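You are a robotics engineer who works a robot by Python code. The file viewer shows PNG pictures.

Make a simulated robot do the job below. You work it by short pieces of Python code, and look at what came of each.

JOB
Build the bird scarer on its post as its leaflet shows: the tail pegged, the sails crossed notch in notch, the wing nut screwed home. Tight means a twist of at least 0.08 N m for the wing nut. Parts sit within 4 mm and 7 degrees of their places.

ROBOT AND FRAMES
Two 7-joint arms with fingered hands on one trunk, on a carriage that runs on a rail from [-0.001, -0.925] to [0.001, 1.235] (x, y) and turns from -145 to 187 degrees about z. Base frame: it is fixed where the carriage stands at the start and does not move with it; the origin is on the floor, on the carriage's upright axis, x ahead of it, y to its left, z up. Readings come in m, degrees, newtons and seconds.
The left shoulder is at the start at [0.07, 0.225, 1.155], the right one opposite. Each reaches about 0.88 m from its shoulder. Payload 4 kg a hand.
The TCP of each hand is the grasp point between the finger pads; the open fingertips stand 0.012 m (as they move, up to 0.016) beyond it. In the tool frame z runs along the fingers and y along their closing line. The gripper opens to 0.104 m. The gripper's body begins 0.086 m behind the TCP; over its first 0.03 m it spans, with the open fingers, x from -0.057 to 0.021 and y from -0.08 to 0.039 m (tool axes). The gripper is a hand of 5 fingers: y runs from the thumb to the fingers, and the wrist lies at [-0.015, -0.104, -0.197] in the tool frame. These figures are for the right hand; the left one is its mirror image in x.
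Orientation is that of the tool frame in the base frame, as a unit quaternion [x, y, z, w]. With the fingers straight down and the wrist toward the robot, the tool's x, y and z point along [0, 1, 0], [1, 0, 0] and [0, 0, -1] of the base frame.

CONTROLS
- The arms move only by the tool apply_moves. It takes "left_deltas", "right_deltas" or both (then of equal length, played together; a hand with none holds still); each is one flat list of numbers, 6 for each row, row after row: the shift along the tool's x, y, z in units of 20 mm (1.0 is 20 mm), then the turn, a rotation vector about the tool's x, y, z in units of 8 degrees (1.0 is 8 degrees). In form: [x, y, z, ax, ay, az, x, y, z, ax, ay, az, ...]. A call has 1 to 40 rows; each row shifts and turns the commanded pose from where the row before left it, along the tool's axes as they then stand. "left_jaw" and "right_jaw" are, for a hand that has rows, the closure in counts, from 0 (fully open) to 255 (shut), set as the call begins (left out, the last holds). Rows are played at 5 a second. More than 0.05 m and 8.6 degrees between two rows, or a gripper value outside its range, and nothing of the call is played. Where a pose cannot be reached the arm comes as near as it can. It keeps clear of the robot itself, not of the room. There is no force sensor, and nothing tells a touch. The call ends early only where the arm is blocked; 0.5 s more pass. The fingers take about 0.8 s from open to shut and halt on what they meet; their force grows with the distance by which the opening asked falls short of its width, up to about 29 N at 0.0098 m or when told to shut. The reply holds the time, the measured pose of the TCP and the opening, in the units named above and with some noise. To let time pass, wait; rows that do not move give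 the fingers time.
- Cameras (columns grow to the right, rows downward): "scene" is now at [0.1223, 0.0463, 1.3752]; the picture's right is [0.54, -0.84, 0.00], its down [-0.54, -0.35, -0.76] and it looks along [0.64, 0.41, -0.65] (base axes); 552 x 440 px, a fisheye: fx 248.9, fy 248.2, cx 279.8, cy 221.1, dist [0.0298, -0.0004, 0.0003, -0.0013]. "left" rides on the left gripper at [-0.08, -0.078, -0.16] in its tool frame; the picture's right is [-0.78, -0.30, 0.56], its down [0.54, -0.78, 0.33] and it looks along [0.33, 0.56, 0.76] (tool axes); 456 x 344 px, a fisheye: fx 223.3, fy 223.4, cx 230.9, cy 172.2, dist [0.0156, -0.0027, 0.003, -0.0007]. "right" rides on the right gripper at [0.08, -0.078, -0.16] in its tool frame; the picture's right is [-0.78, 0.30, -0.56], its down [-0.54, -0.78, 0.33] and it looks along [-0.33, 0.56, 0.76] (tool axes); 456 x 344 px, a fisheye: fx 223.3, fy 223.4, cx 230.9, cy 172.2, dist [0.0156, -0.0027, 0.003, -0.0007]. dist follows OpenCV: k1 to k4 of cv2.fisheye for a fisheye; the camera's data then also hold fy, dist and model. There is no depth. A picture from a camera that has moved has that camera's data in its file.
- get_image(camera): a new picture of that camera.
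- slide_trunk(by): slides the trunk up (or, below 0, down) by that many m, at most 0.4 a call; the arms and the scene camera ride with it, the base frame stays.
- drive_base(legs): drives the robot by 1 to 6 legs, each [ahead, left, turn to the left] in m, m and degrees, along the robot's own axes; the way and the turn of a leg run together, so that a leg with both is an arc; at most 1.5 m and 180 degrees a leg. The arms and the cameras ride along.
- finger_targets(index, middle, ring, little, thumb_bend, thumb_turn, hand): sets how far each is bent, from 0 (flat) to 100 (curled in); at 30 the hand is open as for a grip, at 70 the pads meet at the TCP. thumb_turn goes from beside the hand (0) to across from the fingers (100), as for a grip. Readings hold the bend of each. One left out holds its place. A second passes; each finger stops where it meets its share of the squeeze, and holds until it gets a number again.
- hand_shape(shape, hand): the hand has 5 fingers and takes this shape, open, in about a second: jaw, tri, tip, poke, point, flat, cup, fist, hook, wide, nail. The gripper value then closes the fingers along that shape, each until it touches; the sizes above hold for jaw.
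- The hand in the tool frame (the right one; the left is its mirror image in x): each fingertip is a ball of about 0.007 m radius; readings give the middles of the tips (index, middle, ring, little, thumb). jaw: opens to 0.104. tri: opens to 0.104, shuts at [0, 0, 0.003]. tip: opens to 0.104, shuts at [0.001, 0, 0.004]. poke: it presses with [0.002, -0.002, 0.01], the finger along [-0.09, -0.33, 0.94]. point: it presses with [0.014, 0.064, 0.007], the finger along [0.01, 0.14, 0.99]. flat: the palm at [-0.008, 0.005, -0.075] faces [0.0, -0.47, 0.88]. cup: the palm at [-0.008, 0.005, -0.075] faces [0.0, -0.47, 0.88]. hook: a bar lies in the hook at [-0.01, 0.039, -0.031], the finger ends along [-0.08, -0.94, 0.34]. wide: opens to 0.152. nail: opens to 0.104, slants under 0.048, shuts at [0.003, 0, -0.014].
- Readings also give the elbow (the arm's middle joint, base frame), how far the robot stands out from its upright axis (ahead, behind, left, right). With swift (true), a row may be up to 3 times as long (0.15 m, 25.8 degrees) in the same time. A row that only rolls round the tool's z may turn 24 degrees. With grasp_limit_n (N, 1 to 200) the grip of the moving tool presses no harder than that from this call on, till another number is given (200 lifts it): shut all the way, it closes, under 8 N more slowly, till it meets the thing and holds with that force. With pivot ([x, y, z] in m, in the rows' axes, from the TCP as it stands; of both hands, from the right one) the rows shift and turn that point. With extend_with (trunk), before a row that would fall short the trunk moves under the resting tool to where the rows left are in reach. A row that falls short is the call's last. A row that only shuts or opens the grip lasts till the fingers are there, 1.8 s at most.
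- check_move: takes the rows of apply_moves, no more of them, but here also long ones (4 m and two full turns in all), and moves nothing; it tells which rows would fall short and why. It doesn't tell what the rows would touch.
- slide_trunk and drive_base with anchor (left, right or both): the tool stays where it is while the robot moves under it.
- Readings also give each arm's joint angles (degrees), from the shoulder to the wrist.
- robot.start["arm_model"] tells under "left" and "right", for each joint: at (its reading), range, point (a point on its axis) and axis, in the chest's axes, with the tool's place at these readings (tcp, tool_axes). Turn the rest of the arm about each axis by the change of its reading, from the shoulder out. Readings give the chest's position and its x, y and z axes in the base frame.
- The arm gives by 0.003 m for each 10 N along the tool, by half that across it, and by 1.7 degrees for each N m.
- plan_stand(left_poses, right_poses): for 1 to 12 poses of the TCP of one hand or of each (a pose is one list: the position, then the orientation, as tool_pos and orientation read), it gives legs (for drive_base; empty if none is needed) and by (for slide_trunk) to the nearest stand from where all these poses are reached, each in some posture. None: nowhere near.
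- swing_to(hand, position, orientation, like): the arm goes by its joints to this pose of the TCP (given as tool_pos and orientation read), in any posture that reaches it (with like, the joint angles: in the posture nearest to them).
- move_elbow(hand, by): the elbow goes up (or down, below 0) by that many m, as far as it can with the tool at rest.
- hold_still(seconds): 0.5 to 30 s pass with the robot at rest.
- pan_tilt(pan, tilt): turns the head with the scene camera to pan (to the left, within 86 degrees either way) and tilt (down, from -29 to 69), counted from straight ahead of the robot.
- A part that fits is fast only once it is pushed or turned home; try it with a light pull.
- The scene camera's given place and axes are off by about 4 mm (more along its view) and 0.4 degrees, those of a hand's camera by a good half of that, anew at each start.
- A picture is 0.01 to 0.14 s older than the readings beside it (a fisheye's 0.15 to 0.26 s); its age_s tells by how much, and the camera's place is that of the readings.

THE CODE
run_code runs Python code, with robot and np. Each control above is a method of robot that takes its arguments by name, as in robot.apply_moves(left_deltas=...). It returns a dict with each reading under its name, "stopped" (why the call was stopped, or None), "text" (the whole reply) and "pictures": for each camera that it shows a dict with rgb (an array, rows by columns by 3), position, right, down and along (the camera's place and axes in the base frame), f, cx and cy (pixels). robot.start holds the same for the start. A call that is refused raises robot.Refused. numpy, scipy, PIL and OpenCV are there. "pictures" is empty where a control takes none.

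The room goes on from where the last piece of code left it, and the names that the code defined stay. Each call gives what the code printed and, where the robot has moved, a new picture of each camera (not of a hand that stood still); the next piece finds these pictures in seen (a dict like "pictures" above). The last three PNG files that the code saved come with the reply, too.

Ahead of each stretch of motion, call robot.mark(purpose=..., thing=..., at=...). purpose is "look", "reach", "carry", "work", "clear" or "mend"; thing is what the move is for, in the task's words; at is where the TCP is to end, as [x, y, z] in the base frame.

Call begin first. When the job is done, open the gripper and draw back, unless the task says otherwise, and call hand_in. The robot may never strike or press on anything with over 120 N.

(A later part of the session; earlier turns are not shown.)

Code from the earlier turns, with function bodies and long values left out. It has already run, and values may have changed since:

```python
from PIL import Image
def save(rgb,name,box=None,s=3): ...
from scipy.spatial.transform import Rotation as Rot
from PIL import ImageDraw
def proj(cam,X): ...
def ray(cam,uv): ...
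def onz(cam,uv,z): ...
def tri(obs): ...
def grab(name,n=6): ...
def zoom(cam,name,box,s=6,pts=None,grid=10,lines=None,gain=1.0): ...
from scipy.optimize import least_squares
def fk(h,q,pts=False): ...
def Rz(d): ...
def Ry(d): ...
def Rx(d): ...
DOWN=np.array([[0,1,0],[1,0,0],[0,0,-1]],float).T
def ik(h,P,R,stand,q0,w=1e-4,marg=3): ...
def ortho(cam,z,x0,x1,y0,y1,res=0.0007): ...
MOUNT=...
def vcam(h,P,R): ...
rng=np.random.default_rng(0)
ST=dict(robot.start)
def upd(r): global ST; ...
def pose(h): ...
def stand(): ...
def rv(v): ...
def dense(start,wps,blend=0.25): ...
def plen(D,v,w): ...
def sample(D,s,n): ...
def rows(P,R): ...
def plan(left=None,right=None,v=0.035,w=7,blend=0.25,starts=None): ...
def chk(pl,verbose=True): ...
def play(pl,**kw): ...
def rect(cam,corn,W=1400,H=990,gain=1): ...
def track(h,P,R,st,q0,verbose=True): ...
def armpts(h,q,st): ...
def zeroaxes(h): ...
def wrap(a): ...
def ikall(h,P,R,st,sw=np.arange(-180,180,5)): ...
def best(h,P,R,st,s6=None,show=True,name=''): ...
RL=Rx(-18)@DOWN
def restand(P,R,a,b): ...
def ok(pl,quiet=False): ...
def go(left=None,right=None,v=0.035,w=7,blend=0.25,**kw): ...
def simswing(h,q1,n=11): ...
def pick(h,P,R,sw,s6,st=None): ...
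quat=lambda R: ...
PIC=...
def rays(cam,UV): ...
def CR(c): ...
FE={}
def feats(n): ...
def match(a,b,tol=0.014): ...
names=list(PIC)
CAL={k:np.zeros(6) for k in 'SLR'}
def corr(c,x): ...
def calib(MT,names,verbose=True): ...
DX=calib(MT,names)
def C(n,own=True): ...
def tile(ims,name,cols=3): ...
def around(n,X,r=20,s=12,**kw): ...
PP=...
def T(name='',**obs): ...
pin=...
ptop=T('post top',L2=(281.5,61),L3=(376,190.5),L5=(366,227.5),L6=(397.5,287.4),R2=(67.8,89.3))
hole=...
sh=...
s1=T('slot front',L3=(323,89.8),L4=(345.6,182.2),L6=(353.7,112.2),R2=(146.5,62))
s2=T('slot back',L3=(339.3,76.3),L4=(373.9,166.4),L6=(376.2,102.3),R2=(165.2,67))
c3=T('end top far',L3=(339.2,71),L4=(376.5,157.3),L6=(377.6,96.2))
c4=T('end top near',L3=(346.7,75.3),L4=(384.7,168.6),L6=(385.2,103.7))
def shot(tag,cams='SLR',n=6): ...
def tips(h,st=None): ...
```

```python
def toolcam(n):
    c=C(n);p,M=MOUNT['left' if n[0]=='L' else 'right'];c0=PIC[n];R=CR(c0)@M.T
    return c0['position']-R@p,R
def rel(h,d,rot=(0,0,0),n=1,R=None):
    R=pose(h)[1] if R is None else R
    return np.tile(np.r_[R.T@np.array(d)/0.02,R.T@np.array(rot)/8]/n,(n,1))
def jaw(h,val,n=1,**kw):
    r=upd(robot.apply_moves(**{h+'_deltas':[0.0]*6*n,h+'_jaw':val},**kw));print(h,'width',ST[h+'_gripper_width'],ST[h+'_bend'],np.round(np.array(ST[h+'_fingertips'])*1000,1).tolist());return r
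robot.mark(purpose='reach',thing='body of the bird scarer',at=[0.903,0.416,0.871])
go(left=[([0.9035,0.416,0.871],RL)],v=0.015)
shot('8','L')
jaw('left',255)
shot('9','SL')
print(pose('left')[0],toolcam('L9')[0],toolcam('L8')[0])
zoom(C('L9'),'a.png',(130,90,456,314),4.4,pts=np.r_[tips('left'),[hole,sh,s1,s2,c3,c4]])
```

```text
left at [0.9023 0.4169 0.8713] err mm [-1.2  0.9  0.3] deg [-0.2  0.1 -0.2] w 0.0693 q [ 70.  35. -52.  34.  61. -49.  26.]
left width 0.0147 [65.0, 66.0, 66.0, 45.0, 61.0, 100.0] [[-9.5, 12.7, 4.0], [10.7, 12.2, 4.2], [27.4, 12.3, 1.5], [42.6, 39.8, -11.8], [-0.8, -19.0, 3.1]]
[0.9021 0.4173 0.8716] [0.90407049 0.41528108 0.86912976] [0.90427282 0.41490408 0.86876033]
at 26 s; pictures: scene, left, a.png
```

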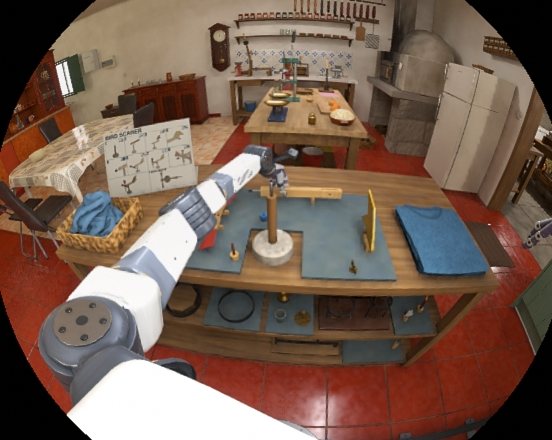

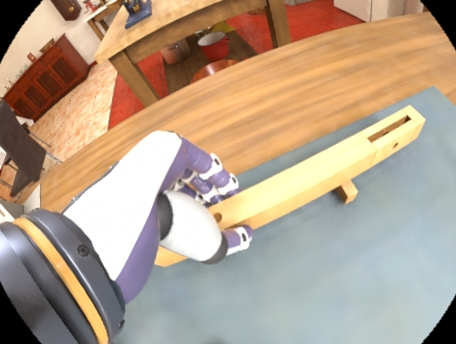

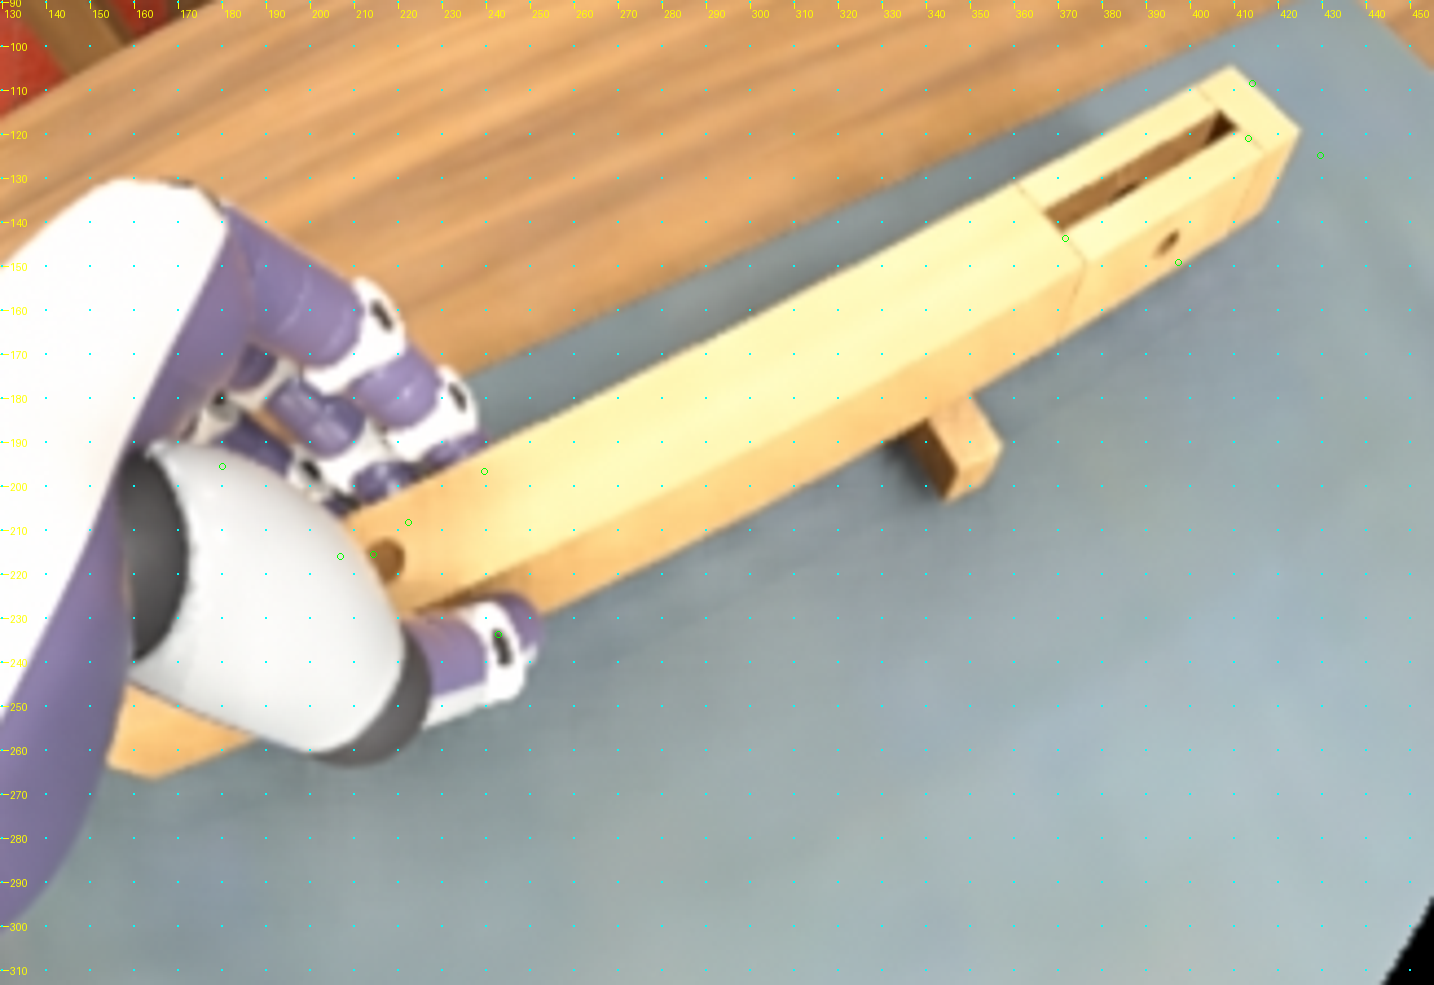

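```python
robot.mark(purpose='carry',thing='body of the bird scarer',at=[0.70,0.42,1.10])
go(left=[([0.9025,0.417,0.94],RL),([0.82,0.42,1.07],RL),([0.70,0.42,1.10],RL)],v=0.025)
print(ST['left_fingertips'],ST['left_elbow'])
shot('10','SL')
zoom(C('L10'),'a.png',(130,90,456,344),4.4,pts=[pin,ptop])
for n in ('L7','L8','L9','L10'):
    st=PIC[n]['st'];R=Rot.from_quat(st['left_orientation']).as_matrix();print(n,np.round(R.T@(PIC[n]['position']-st['left_tool_pos']),4),np.round(Rot.from_matrix(R.T@toolcam(n)[1]).as_rotvec(degrees=True),2))
```

```text
left at [0.7014 0.4168 1.1006] err mm [ 1.4 -3.2  0.6] deg [0.3 0.3 0.1] w 0.0142 q [ 78.  62. -51. 100.  64. -87.  64.]
[[-0.0059, 0.013, 0.0035], [0.0107, 0.0122, 0.0042], [0.0271, 0.0129, -0.0003], [0.0422, 0.0409, -0.0123], [0.001, -0.0189, 0.0029]] [0.4572, 0.7349, 1.131]
L7 [-0.0795 -0.0772 -0.1597] [-0.01  0.1  -0.1 ]
L8 [-0.0813 -0.0764 -0.1567] [-0.17  0.03 -0.09]
L9 [-0.0812 -0.0761 -0.1569] [-0.07 -0.01 -0.09]
L10 [-0.0807 -0.078  -0.1585] [-0.06  0.03 -0.09]
at 31 s; pictures: scene, left, a.png
```

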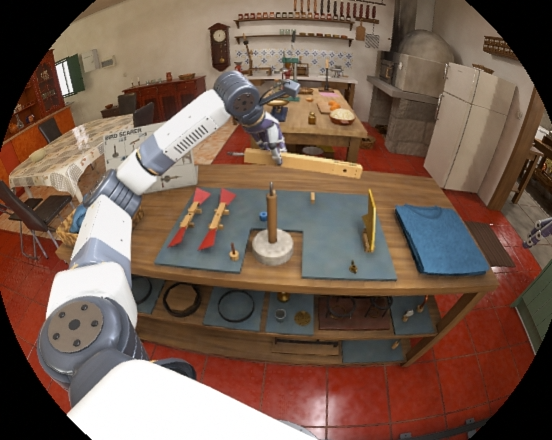

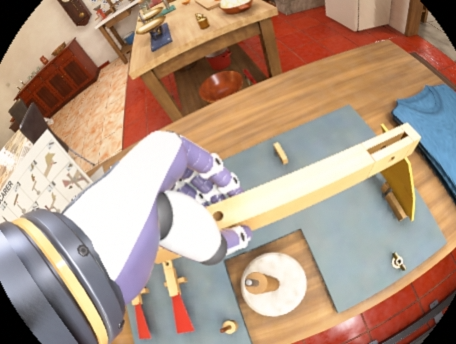

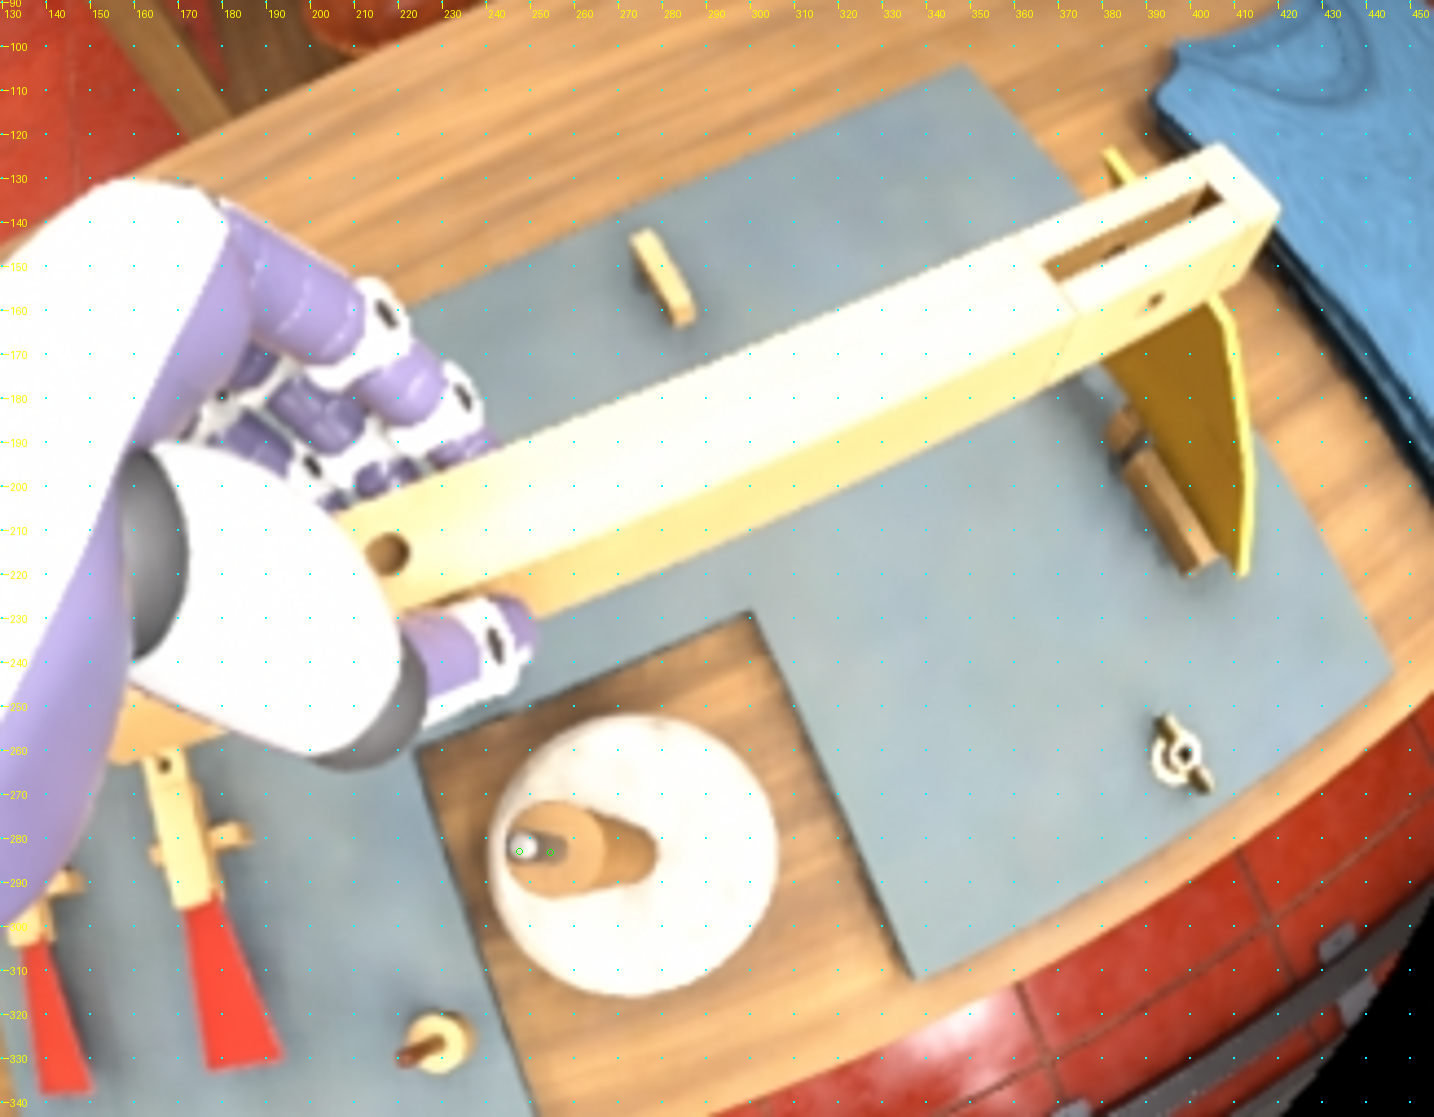

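```python
from scipy.ndimage import map_coordinates
def seg(a,b,n=12,lo=0.08,hi=0.92):
    t=np.linspace(lo,hi,n)[:,None];a=np.array(a,float);b=np.array(b,float);return a+t*(b-a),np.tile((b-a)/np.linalg.norm(b-a),(n,1))
def circ(c,ax,r,n=24,a0=0,a1=360,ref=None):
    ax=np.array(ax,float);ax/=np.linalg.norm(ax);e1=np.array(ref,float) if ref is not None else np.cross(ax,[0.3,0.5,0.8]);e1=e1-ax*(e1@ax);e1/=np.linalg.norm(e1);e2=np.cross(ax,e1)
    t=np.radians(np.linspace(a0,a1,n,endpoint=(a1-a0)<360))[:,None]
    return np.array(c)+r*(np.cos(t)*e1+np.sin(t)*e2),-np.sin(t)*e1+np.cos(t)*e2
def cyl(cam,a,b,r,n=10,lo=0.08,hi=0.92,sides=(1,-1)):
    a=np.array(a,float);b=np.array(b,float);ax=(b-a)/np.linalg.norm(b-a);v=cam['position']-a;v-=ax*(v@ax);d=np.linalg.norm(v);v/=d;w=np.cross(ax,v)
    return [seg(a+r*(v*r/d+s*w*np.sqrt(1-(r/d)**2)),b+r*(v*r/d+s*w*np.sqrt(1-(r/d)**2)),n,lo,hi) for s in sides]
def xf(E,P,R): return [(p@R.T+P,t@R.T) for p,t in E]
def cat(E): return np.concatenate([e[0] for e in E]),np.concatenate([e[1] for e in E])
def findedge(c,uv,nn,rad,minstr=6):
    s=np.arange(-rad-1,rad+1.01,0.125);U=uv[:,None,:]+s[None,:,None]*nn[:,None,:];tt=np.c_[-nn[:,1],nn[:,0]]
    if 'lin' not in c or c.get('linid')!=id(c['rgb']):
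        from scipy.ndimage import spline_filter
        c['lin']=[spline_filter(c['rgb'][...,k].astype(float),3) for k in range(3)];c['linid']=id(c['rgb'])
    V=sum(np.stack([map_coordinates(c['lin'][k],[(U[...,1]+o*tt[:,None,1]),(U[...,0]+o*tt[:,None,0])],order=3,prefilter=False,mode='nearest') for k in range(3)],-1) for o in (-.7,0,.7))/3
    G=np.linalg.norm(V[:,12:]-V[:,:-12],axis=-1)/1.5;sc=s[6:-6]
    j=(G*np.exp(-0.5*(sc/(rad*1.0))**2)).argmax(1);i=np.arange(len(j))
    for it in range(12):
        jl=np.clip(j-1,0,len(sc)-1);jr=np.clip(j+1,0,len(sc)-1)
        j=np.where(G[i,jr]>G[i,j],jr,np.where(G[i,jl]>G[i,j],jl,j))
    good=(j>0)&(j<len(sc)-1)&(G[i,j]>minstr)&(uv[:,0]>2)&(uv[:,1]>2)&(uv[:,0]<c['rgb'].shape[1]-3)&(uv[:,1]<c['rgb'].shape[0]-3)
    return uv+sc[j][:,None]*nn,good
def efit(model,x0,cams,sig,rads=(3,2,1.5,1.5),pts=None,extra=None,show=True,prior=None):
    # model(x,name,cam)->list of (P,T); pts(x)->list of (camname,X,uv); x0,sig: prior
    x=np.array(x0,float);xp=np.array(x0 if prior is None else prior,float);sig=np.array(sig,float)
    for rad in rads:
        ob={}
        for n,c in cams.items():
            E=model(x,n,c)
            if not E: continue
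            P,Tn=cat(E);uv=proj(c,P);t=proj(c,P+Tn*1e-4)-uv;t/=np.linalg.norm(t,axis=1,keepdims=True);nn=np.c_[-t[:,1],t[:,0]]
            e,g=findedge(c,uv,nn,rad);ob[n]=(e,nn,g)
        def f(y):
            o=[]
            for n,(e,nn,g) in ob.items():
                d=((proj(cams[n],cat(model(y,n,cams[n]))[0])-e)*nn).sum(1)[g]/0.4
                o.append(np.sign(d)*np.sqrt(np.log1p(d*d)))
            if pts: o+= [(proj(cams[n],X)[0]-uv)/0.15 for n,X,uv in pts(y)]
            if extra: o.append(extra(y))
            return np.concatenate(o+[(y-xp)/sig])
        s=least_squares(f,x,x_scale=sig);x=s.x
    sd=np.sqrt(np.diag(np.linalg.inv(s.jac.T@s.jac)))
    if show:
        print('x',np.round(x,2),'\nsd',np.round(sd,2))
        for n,(e,nn,g) in ob.items():
            d=((proj(cams[n],cat(model(x,n,cams[n]))[0])-e)*nn).sum(1)[g];print(' ',n,g.sum(),'/',len(g),'med',round(np.median(abs(d)),2) if len(d) else None,end=';')
        if pts: print([(n,np.round(proj(cams[n],X)[0]-uv,1).tolist()) for n,X,uv in pts(x)],end='')
        print()
    return x
def draw(c,E,name=None,pad=10,size=900,box=None,**kw):
    P=cat(E)[0];uv=proj(c,P)
    if box is None:
        lo=np.floor(uv.min(0)-pad).astype(int);hi=np.ceil(uv.max(0)+pad).astype(int);box=(max(lo[0],0),max(lo[1],0),min(hi[0],c['rgb'].shape[1]),min(hi[1],c['rgb'].shape[0]))
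    s=size/max(box[2]-box[0],box[3]-box[1]);im=zoom(c,None,box,s,**kw);d=ImageDraw.Draw(im)
    for u,v in uv:
        x,y=(u+.5-box[0])*s,(v+.5-box[1])*s;d.ellipse([x-1.3,y-1.3,x+1.3,y+1.3],fill=(255,0,255))
    if name: im.save(name)
    return im
def PR6(x,P0=np.zeros(3),R0=np.eye(3)): return P0+np.array(x[:3])*1e-3,rv(x[3:6])@R0
BD=dict(w=12,h=15,end=225,s1=150,s2=210,sw=2.7,hr=3.6,nose=67,tip=121.5,sh=180)
def baredges(d,side=-1,y0=-0.03,holes=True,slot=True,nose=False):
    d={k:v*1e-3 for k,v in d.items()};w,h,e=d['w'],d['h'],-d['end'];sw=d['sw']
    E=[seg([-side*w,y0,h],[-side*w,e,h],30,0,.97),seg([side*w,y0,-h],[side*w,e,-h],30,0,.97),seg([side*w,y0,h],[side*w,e,h],20,0,.97),seg([-w,e,h],[w,e,h],6,.2,.8),seg([side*w,e,h],[side*w,e,-h],6,.2,.8)]
    if slot: E+=[seg([s*sw,-d['s1'],h],[s*sw,-d['s2'],h],10) for s in (1,-1)]+[seg([-sw,-y,h],[sw,-y,h],2,.4,.6) for y in (d['s1'],d['s2'])]
    if holes: E+=[circ([0,0,h],[0,0,1],d['hr'],16)]
    if nose: E+=[seg([-w,d['nose'],h],[w,d['nose'],h],6,.2,.8),seg([side*w,d['nose'],h],[side*w,d['nose'],-h],6,.2,.8)]
    return E
keys=['w','h','end','s1','s2','sw','hr','nose']
def m(x,n,c):
    d=dict(BD);d.update(zip(keys,x[6:]));return xf(baredges(d,y0=-0.03 if n in('L7','L8') else 0.02,holes=n in('L4','L7','L8'),slot=n in('L4','L7','L8'),nose=n in('L3','L5','L6','R2','R0')),*PR6(x,np.array([0.903,0.431,0.866])))
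for n in ('L7','L8','L9','L10','S10','S9'):
    if n not in FE: feats(n)
def reg(n,refs,show=True):
    # refine one picture's pose against earlier ones
    if n not in FE: feats(n)
    M={a:match(a,n) for a in refs};M={a:v for a,v in M.items() if v is not None and len(v[0])>=8}
    po={a:(C(a)['position'],CR(C(a))) for a in M}
    def f(x):
        p,R=corr(PIC[n],CAL[n[0]]+x);out=[]
        for a,(ra,rb) in M.items():
            t=p-po[a][0];da=ra@po[a][1].T;db=rb@R.T;na=np.cross(t,da);nb=np.cross(t,db)
            e=(na*db).sum(1)/np.sqrt((na**2).sum(1)+(nb**2).sum(1))*230/0.25
            out.append(np.sign(e)*np.sqrt(2*np.log1p(e*e/2)))
        return np.concatenate(out+[x/[1,1,1,.06,.06,.06]])
    s=least_squares(f,np.zeros(6),x_scale=[1,1,1,.1,.1,.1]);DX[n]=s.x
    if show: print(n,sum(len(v[0]) for v in M.values()),np.round(s.x,2),np.round(np.sqrt(np.diag(np.linalg.inv(s.jac.T@s.jac))),2))
for n in ('L7','L8','L9','L10','S10'): reg(n,names)
cams={n:C(n) for n in ('L3','L4','L5','L6','L7','L8','R0','R2')}
x=efit(m,[0]*6+[BD[k] for k in keys],cams,[3,3,3,1,1,1]+[2]*8)
tile([draw(cams[n],m(x,n,None),size=700) for n in ('L4','L6','L7','L8')],'a.png',2)
```

```text
L7 434 [ 1.1   0.41 -0.14 -0.11 -0.03  0.04] [0.46 0.41 0.55 0.02 0.02 0.02]
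L8 311 [-0.16 -0.41 -1.83  0.04 -0.11  0.06] [0.43 0.25 0.53 0.02 0.03 0.03]
L9 276 [-0.03  0.7  -0.83 -0.   -0.08  0.07] [0.52 0.47 0.69 0.03 0.03 0.03]
L10 886 [-0.6   0.58 -0.16 -0.    0.02  0.02] [0.23 0.19 0.18 0.01 0.01 0.01]
S10 702 [-0.85 -0.09 -0.4   0.01  0.01 -0.05] [0.31 0.22 0.38 0.01 0.01 0.01]
x [ 1.4000e-01  5.0000e-02 -2.6000e-01  2.7000e-01 -1.2500e+00  1.2000e-01
  1.2370e+01  1.5140e+01  2.2509e+02  1.4955e+02  2.0927e+02  3.0200e+00
  4.0500e+00  7.5390e+01] 
sd [0.13 0.13 0.25 0.11 0.22 0.05 0.04 0.13 0.28 0.34 0.43 0.09 0.09 0.19]
  L3 104 / 104 med 0.13;  L4 131 / 132 med 0.12;  L5 104 / 104 med 0.13;  L6 104 / 104 med 0.24;  L7 132 / 132 med 0.13;  L8 126 / 132 med 0.62;  R0 103 / 104 med 0.25;  R2 103 / 104 med 0.25;
at 31 s; pictures: a.png
```

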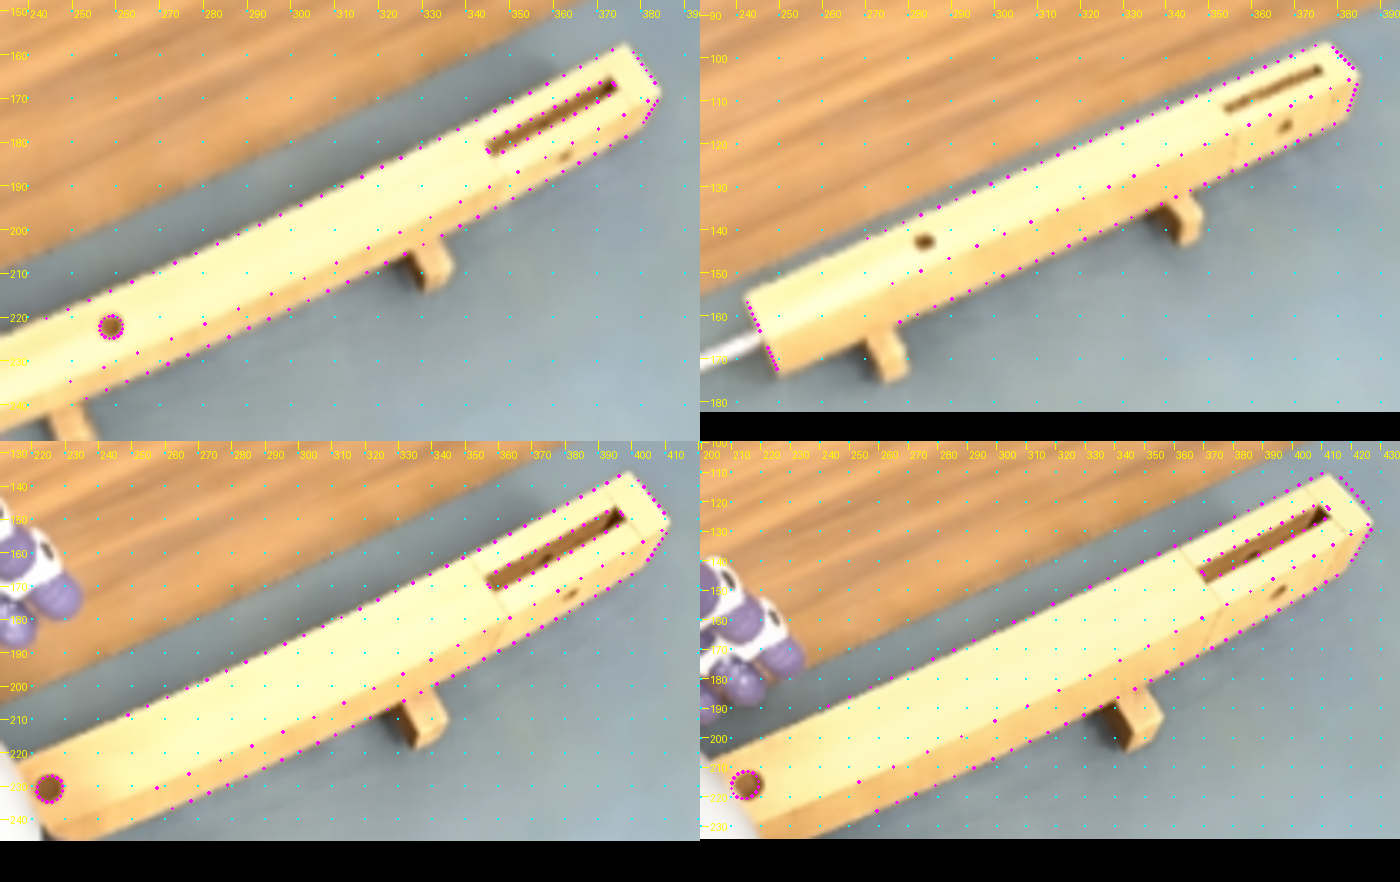

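```python
np.set_printoptions(suppress=True,precision=4,linewidth=160)
BD.update(w=12.2,h=15.1,end=225,s1=150,s2=210,sw=3,hr=4,nose=75)
def fitbar(ns,P0,R0,name='a.png',rads=(6,4,2,1.5),y0=-0.03,sig=[5,5,5,5,3,5],**kw):
    cams={n:C(n) for n in ns}
    def m(x,n,c):
        P,R=PR6(x,P0,R0);side=np.sign((R.T@(c['position']-P))[0])
        return xf(baredges(BD,side=side,y0=y0,holes=(n[0]=='L') and kw.get('holes',True),slot=n[0]!='S' and kw.get('slot',True),nose=n[0]=='S' and kw.get('nose',True)),P,R)
    x=efit(m,[0]*6,cams,sig,rads=rads)
    if name: tile([draw(cams[n],m(x,n,cams[n]),size=720) for n in ns],name,2)
    P,R=PR6(x,P0,R0);print('bar',P,'rot',Rot.from_matrix(R).as_euler('xyz',degrees=True));return P,R
bP,bR=fitbar(['L10','S10'],np.array([0.7005,0.433,1.096]),Rz(1.5)@Rx(6))
tP,tR=toolcam('L10');c=C('L10');barInCam=(CR(c).T@(bP-c['position']),CR(c).T@bR)
st2=(0.388,7,1.155)
q0=np.array(ST['right_joint angles']);P0,_=fk('right',q0);res=[]
for i in range(1500):
    P=np.array([rng.uniform(.5,.72),rng.uniform(-.05,.1),rng.uniform(1.08,1.25)]);R=Ry(-rng.uniform(0,35))@Rz(rng.uniform(45,95))@DOWN
    for a in ikall('right',P,R,st2,np.array([40,60,80,100])):
        if a[2][5]>0 or a[2][1]>90 or a[0]<12: continue
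        W=np.array([fk('right',q0+t*(a[2]-q0))[0] for t in np.linspace(0,1,11)]);d=W[-1]-W[0];t=np.clip((W-W[0])@d/(d@d),0,1)
        dev=np.linalg.norm(W-W[0]-t[:,None]*d,axis=1).max();sink=min(W[0,2],W[-1,2])-W[:,2].min()
        res.append((dev,sink,P,Rot.from_matrix(R@DOWN.T).as_euler('zyx',degrees=True),a[1],a[2]))
res=[r for r in res if r[1]<0.035];res.sort(key=lambda r:r[0])
for r in res[:6]+res[len(res)//4:len(res)//4+4]: print(round(r[0],3),round(r[1],3),np.round(r[2],2),np.round(r[3]),r[4],np.round(r[5]))
```

```text
x [-2.33 -1.35  0.59  0.57  1.8  -0.22] 
sd [0.17 0.16 0.34 0.12 0.2  0.07]
  L10 131 / 132 med 0.12;  S10 104 / 104 med 0.13;
bar [0.6982 0.4317 1.0966] rot [6.6093 1.7813 1.2877]
0.266 0.0 [0.71 0.08 1.24] [ 85. -20.  -0.] 100 [ 124.   36. -115.   28.  145.  -91.  -88.]
0.269 0.0 [ 0.51 -0.04  1.2 ] [ 76. -31.  -0.] 60 [-33.  89.  72.  92. 121. -84. -69.]
0.277 0.0 [0.67 0.09 1.23] [73. -2. -0.] 100 [ 125.   39. -116.   35.  143.  -95.  -66.]
0.278 0.0 [0.65 0.09 1.23] [88. -4. -0.] 100 [ 125.   38. -115.   34.  145. -102.  -78.]
0.278 0.0 [ 0.5  -0.01  1.16] [ 59. -34.   0.] 60 [-42.  78.  77. 110. 111. -68. -49.]
0.281 0.0 [0.7  0.08 1.23] [70. -8. -0.] 100 [ 125.   40. -116.   36.  142.  -88.  -66.]
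0.327 0.0 [0.65 0.01 1.23] [ 48. -26.   0.] 60 [ 99.  70. -60.  79. 100. -72. -37.]
0.327 0.0 [0.67 0.05 1.14] [60. -6. -0.] 100 [ 127.   56. -122.   61.  137.  -72.  -56.]
0.327 0.0 [0.63 0.01 1.24] [ 70. -27.  -0.] 80 [ 139.   68. -113.   73.  128.  -73.  -66.]
0.327 0.0 [0.72 0.09 1.22] [ 79. -31.  -0.] 60 [101.  51. -62.  59. 104. -80. -70.]
at 31 s; pictures: a.png
```

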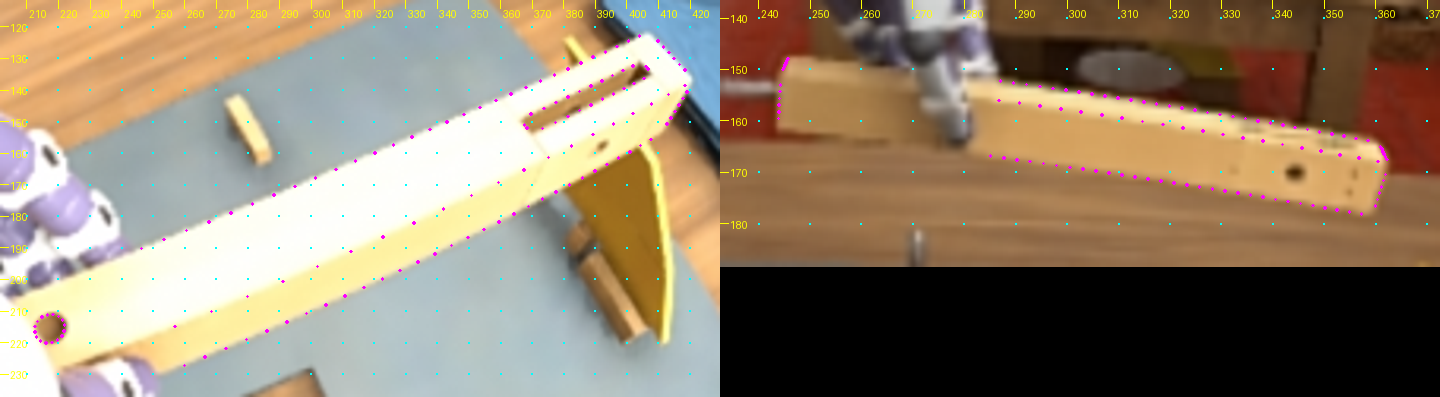

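```python
PR,RR=restand([0.68,0.08,1.08],Rz(90)@DOWN,(0.388,7),stand())
for sw in (60,70,80): print(sw,pick('right',PR,RR,sw,-1))
qe=pick('right',PR,RR,70,-1);q0=np.array(ST['right_joint angles'])
simswing('right',qe,11)
def W(h,qq):
    st=stand();P,R=fk(h,qq);return Rz(st[1])@P+[0,st[0],st[2]],Rz(st[1])@R
def devi(h,qa,qb):
    Wp=np.array([W(h,qa+t*(qb-qa))[0] for t in np.linspace(0,1,21)]);d=Wp[-1]-Wp[0];t=np.clip((Wp-Wp[0])@d/(d@d),0,1)
    return np.round([np.linalg.norm(Wp-Wp[0]-t[:,None]*d,axis=1).max(),min(Wp[0,2],Wp[-1,2])-Wp[:,2].min()],3)
for t in (0.5,0.6,0.7):
    qm=q0+t*(qe-q0);print(t,np.round(qm),devi('right',q0,qm),devi('right',qm,qe))
```

```text
60 [  93.252    39.7232  -60.3368   34.6879  103.2476 -106.6141  -79.3468]
70 [  96.7194   40.8873  -72.1549   34.6879  112.5121 -103.696   -80.3219]
80 [ 100.4769   41.4794  -84.2042   34.6879  121.726  -100.9669  -81.7525]
0.0 tcp [ 0.326 -0.086  1.137] wrist [ 0.23 -0.12  1.33] elbow [-0.01 -0.18  1.13] z [-0.  0. -1.]
0.1 tcp [ 0.375 -0.018  1.199] wrist [ 0.25 -0.15  1.33] elbow [-0.   -0.18  1.14] z [ 0.15  0.53 -0.84]
0.2 tcp [ 0.411 -0.001  1.301] wrist [ 0.27 -0.17  1.33] elbow [ 0.01 -0.18  1.14] z [ 0.24  0.9  -0.37]
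0.3 tcp [ 0.442 -0.057  1.402] wrist [ 0.29 -0.2   1.32] elbow [ 0.02 -0.18  1.14] z [0.32 0.92 0.23]
0.4 tcp [ 0.469 -0.173  1.457] wrist [ 0.3  -0.22  1.31] elbow [ 0.03 -0.18  1.15] z [0.4  0.56 0.73]
0.5 tcp [ 0.488 -0.307  1.438] wrist [ 0.32 -0.25  1.31] elbow [ 0.04 -0.17  1.15] z [ 0.46 -0.04  0.89]
0.6 tcp [ 0.493 -0.41   1.351] wrist [ 0.33 -0.27  1.3 ] elbow [ 0.06 -0.17  1.16] z [ 0.47 -0.61  0.64]
0.7 tcp [ 0.482 -0.448  1.232] wrist [ 0.34 -0.29  1.29] elbow [ 0.07 -0.17  1.17] z [ 0.42 -0.9   0.11]
0.8 tcp [ 0.458 -0.415  1.127] wrist [ 0.34 -0.31  1.28] elbow [ 0.08 -0.16  1.17] z [ 0.31 -0.83 -0.47]
0.9 tcp [ 0.425 -0.337  1.073] wrist [ 0.34 -0.33  1.28] elbow [ 0.09 -0.16  1.18] z [ 0.16 -0.47 -0.87]
1.0 tcp [ 0.384 -0.252  1.08 ] wrist [ 0.34 -0.35  1.28] elbow [ 0.1  -0.15  1.19] z [-0. -0. -1.]
0.5 [  88.   50.  -57.   71.   12.   -6. -126.] [0.186 0.   ] [0.179 0.01 ]
0.6 [  90.   48.  -60.   64.   32.  -25. -117.] [0.245 0.   ] [0.121 0.011]
0.7 [  91.   47.  -63.   56.   52.  -45. -108.] [0.298 0.   ] [0.07  0.011]
at 31 s; pictures: none, as the robot has not moved
```

```python
qm=np.array([88,50,-57,71,-5,-10,-126.]);print(devi('right',q0,qm),devi('right',qm,qe))
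cands=[]
for a in range(-40,41,10):
    for b in (-8,-14):
        qq=qm.copy();qq[4]=a;qq[5]=b;cands.append((max(devi('right',q0,qq)[0],devi('right',qq,qe)[0]),qq))
d,qm=min(cands,key=lambda c:c[0]);print(d,qm)
if d<0.19:
    robot.mark(purpose='reach',thing='tail',at=PR.tolist())
    Pm,Rm=W('right',qm)
    upd(robot.swing_to(hand='right',position=Pm.tolist(),orientation=quat(Rm),like=qm.tolist()));qn=np.array(ST['right_joint angles']);print(qn,devi('right',qn,qe))
    if qn[5]<0 and devi('right',qn,qe)[0]<0.195:
        upd(robot.swing_to(hand='right',position=PR.tolist(),orientation=quat(RR),like=qe.tolist()));print(ST['right_joint angles'],ST['t'])
```

```text
[0.174 0.   ] [0.191 0.013]
0.186 [  88.   50.  -57.   71.    0.  -14. -126.]
[  88.9   50.2  -58.7   70.7   -2.7  -14.  -122.3] [0.183 0.013]
[94.1, 39.9, -63.3, 33.9, 105.5, -106.0, -79.9] 36.8
at 37 s; pictures: scene, right
```

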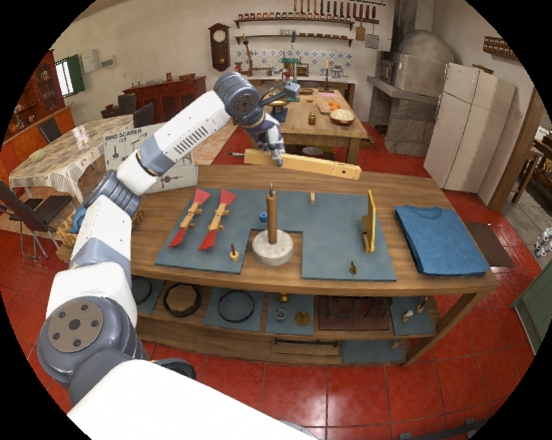

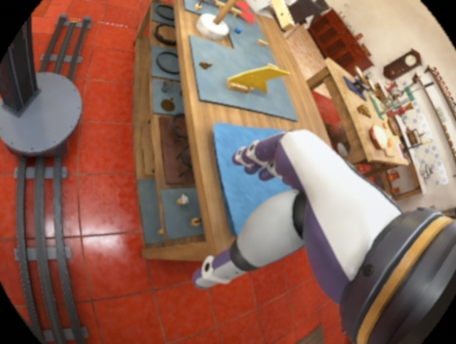

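```python
shot('11','R')
robot.mark(purpose='carry',thing='body of the bird scarer',at=pose('left')[0].tolist())
upd(robot.drive_base(legs=[[0,0,34.0]],anchor='left'));print(stand(),pose('left')[0],pose('right')[0],ST['left_joint angles'],ST['t'])
robot.mark(purpose='look',thing='post',at=pose('left')[0].tolist())
upd(robot.pan_tilt(pan=-8,tilt=38))
shot('12')
for n in ('L12','S12','R12','R11'): reg(n,names)
c=C('L12');bP,bR=fitbar(['L12','S12','R12'],c['position']+CR(c)@barInCam[0],CR(c)@barInCam[1])
print('change in hand',CR(c).T@(bP-c['position'])-barInCam[0],Rot.from_matrix(bR@(CR(c)@barInCam[1]).T).as_rotvec(degrees=True))
```

```text
(0.391, 6.2, 1.1539) [0.702 0.415 1.101] [0.676  0.0686 1.0795] [88.4, 7.8, -60.7, 63.7, 58.7, -77.8, 50.2] 42.2
L12 810 [ 0.5   0.6  -1.57 -0.07 -0.09 -0.04] [0.22 0.19 0.19 0.01 0.01 0.01]
S12 861 [-1.42  0.36 -0.15  0.02 -0.05 -0.11] [0.31 0.2  0.38 0.01 0.01 0.01]
R12 329 [ 0.71 -1.17  0.92 -0.09  0.01 -0.01] [0.3  0.5  0.41 0.03 0.01 0.03]
R11 316 [-1.63  0.01  0.22 -0.03  0.21 -0.08] [0.35 0.84 0.52 0.03 0.02 0.03]
x [-0.68  0.08  0.65  2.13  0.13  1.54] 
sd [0.18 0.13 0.36 0.12 0.2  0.07]
  L12 131 / 132 med 0.13;  S12 103 / 104 med 0.25;  R12 114 / 116 med 0.39;
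bar [0.6975 0.43   1.0972] rot [8.9999 1.5807 3.0337]
change in hand [-0.0001  0.0003 -0.0009] [2.1291 0.1294 1.5388]
at 44 s; pictures: scene, right, a.png
```

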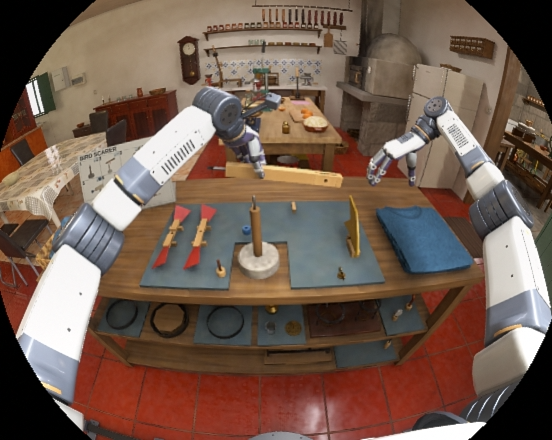

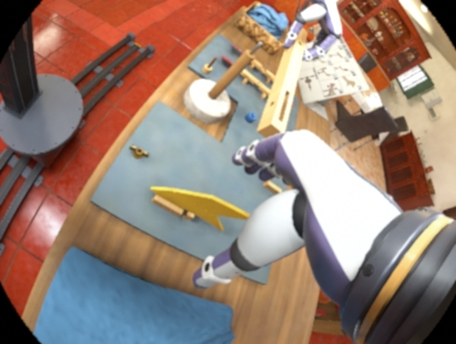

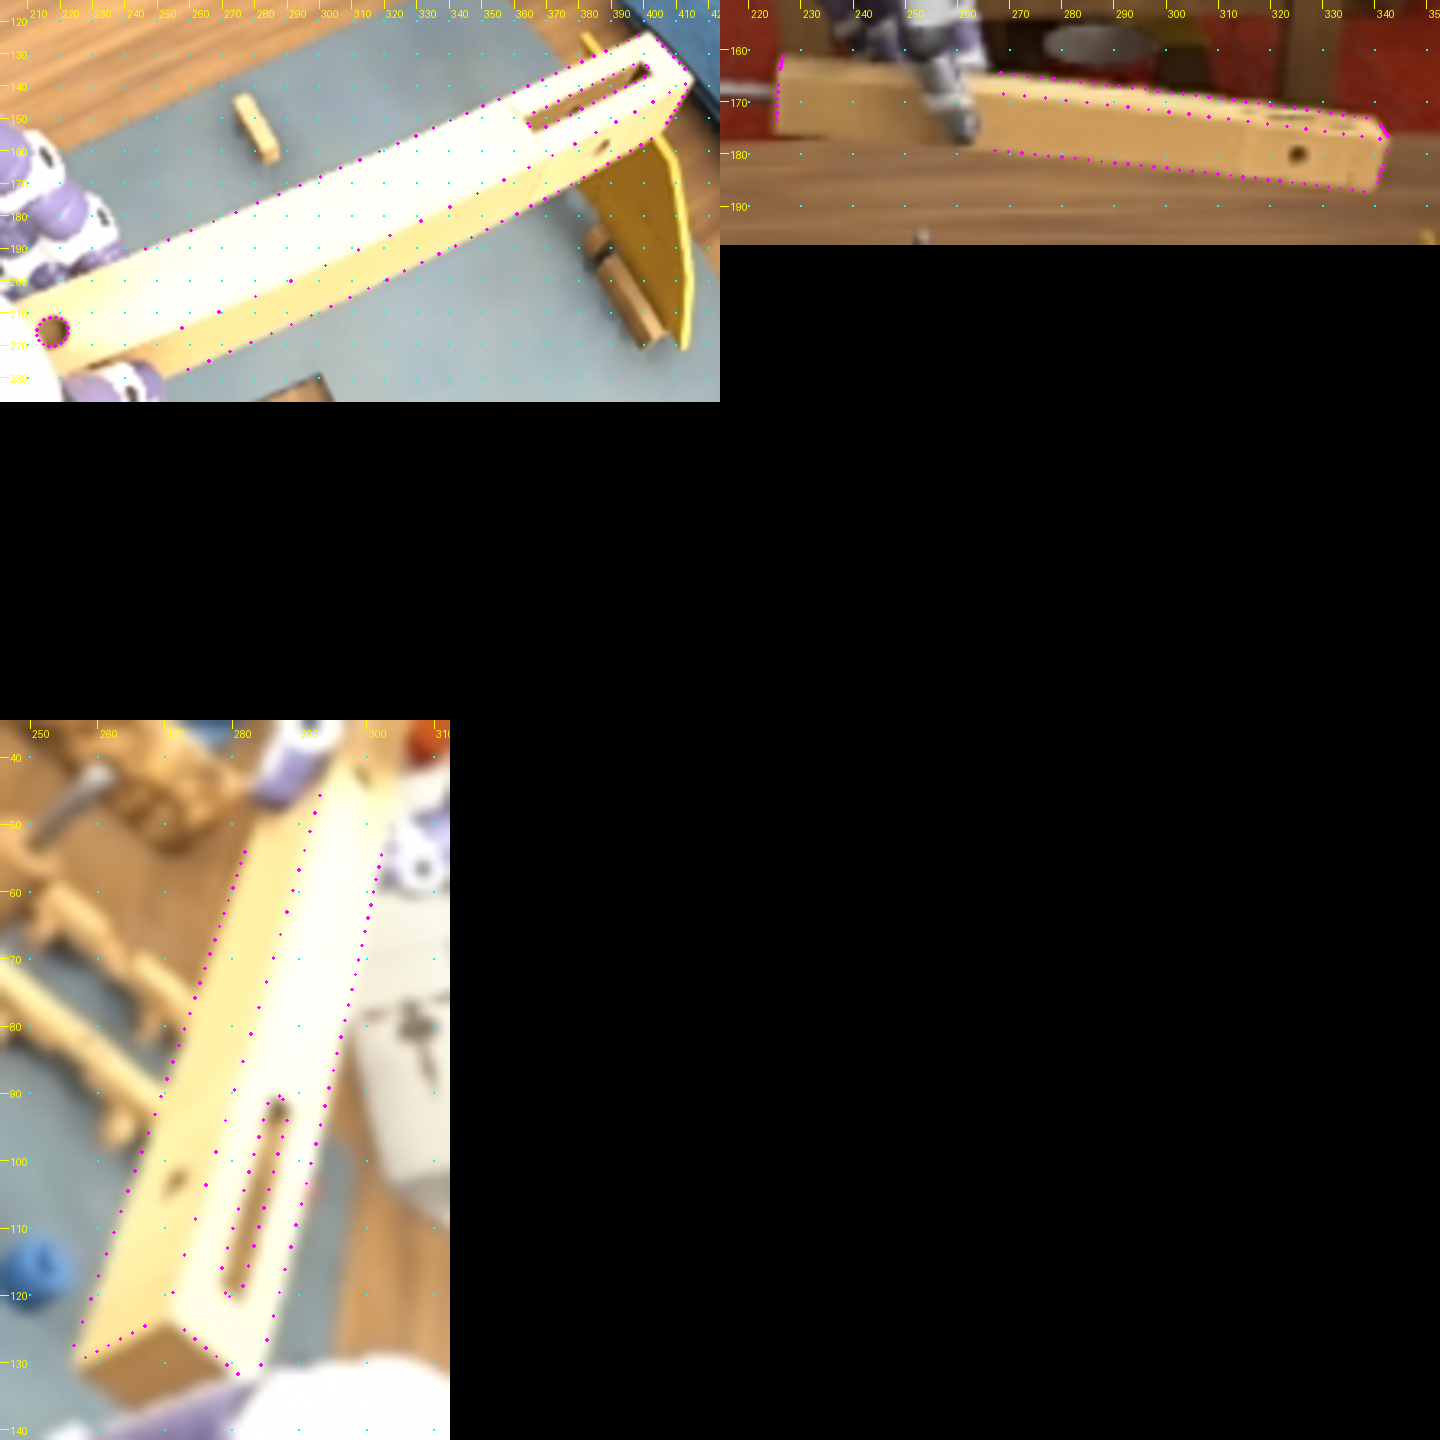

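```python
PD=dict(rb=60,zb=42,rp=13,zt=193.7,rn=3.5,zn=231.6)
def postedges(c,P,R,d=PD,base=True,top=True,pinv=True,hi=0.92):
    d={k:v*1e-3 for k,v in d.items()};cl=dict(position=R.T@(c['position']-P));v=-cl['position'].copy();v[2]=0
    E=[]
    if base: E+=[circ([0,0,d['zb']],[0,0,1],d['rb'],50,35,325,ref=v)]
    E+=cyl(cl,[0,0,d['zb']],[0,0,d['zt']],d['rp'],14,0.05,hi)
    if top: E+=[circ([0,0,d['zt']],[0,0,1],d['rp'],20,35,325,ref=v)]
    if pinv: E+=cyl(cl,[0,0,d['zt']],[0,0,d['zn']],d['rn'],8,0.05,0.9)
    return xf(E,P,R)
cams={n:C(n) for n in ('L2','L3','L5','L6','L10','L12','R2','R12','S12','S3','S1','L0','R0')}
pk=list(PD)
def m(x,n,c):
    d=dict(zip(pk,x[2:]));return postedges(c,np.array([0.645,0.435,0.824])+np.r_[x[:2],0]*1e-3,np.eye(3),d,pinv=n not in('L10','L12'))
x=efit(m,[0,0]+[PD[k] for k in pk],cams,[3,3,3,4,2,2,1,0.3],rads=(4,3,2,1.5))
PD.update(zip(pk,x[2:]));pP=np.array([0.645,0.435,0.824])+np.r_[x[:2],0]*1e-3;print(pP,PD)
tile([draw(cams[n],m(x,n,cams[n]),size=480) for n in ('L3','L6','L12','R12','S12','R2')],'a.png',3)
def moveobj(h,cur,want,via=(),**kw):
    P,R=pose(h);wp=[]
    for Pw,Rw in list(via)+[want]:
        Q=Rw@cur[1].T;wp.append((np.array(Pw)+Q@(P-cur[0]),Q@R))
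    return wp
wp=moveobj('left',(bP,bR),(pP+[0,0,0.2316+0.015+0.007],np.eye(3)),via=[(np.array([0.66,0.434,1.092]),Rx(1))])
print(wp[-1][0])
robot.mark(purpose='carry',thing='body of the bird scarer',at=wp[-1][0].tolist())
go(left=wp,v=0.012,w=2.5,blend=0.08)
shot('13')
```

```text
x [  0.29   0.08  60.35  27.37  12.89 193.65   3.67 231.6 ] 
sd [0.04 0.04 0.04 0.13 0.04 0.12 0.07 0.3 ]
  L2 114 / 114 med 0.13;  L3 114 / 114 med 0.24;  L5 113 / 114 med 0.13;  L6 114 / 114 med 0.5;  L10 98 / 98 med 0.14;  L12 98 / 98 med 0.14;  R2 114 / 114 med 0.13;  R12 114 / 114 med 0.25;  S12 114 / 114 med 0.25;  S3 113 / 114 med 0.13;  S1 112 / 114 med 0.25;  L0 114 / 114 med 0.13;  R0 112 / 114 med 0.31;
[0.6453 0.4351 0.824 ] {'rb': np.float64(60.34664107720078), 'zb': np.float64(27.370241396980234), 'rp': np.float64(12.892179437677541), 'zt': np.float64(193.6533075907389), 'rn': np.float64(3.6714627311146355), 'zn': np.float64(231.5999805628242)}
[0.6489 0.4211 1.0838]
left at [0.6486 0.4222 1.0828] err mm [-0.3  1.1 -1. ] deg [ 0.   0.2 -0.1] w 0.0134 q [ 79.  18. -56.  84.  60. -75.  58.]
at 46 s; pictures: scene, left, a.png
```

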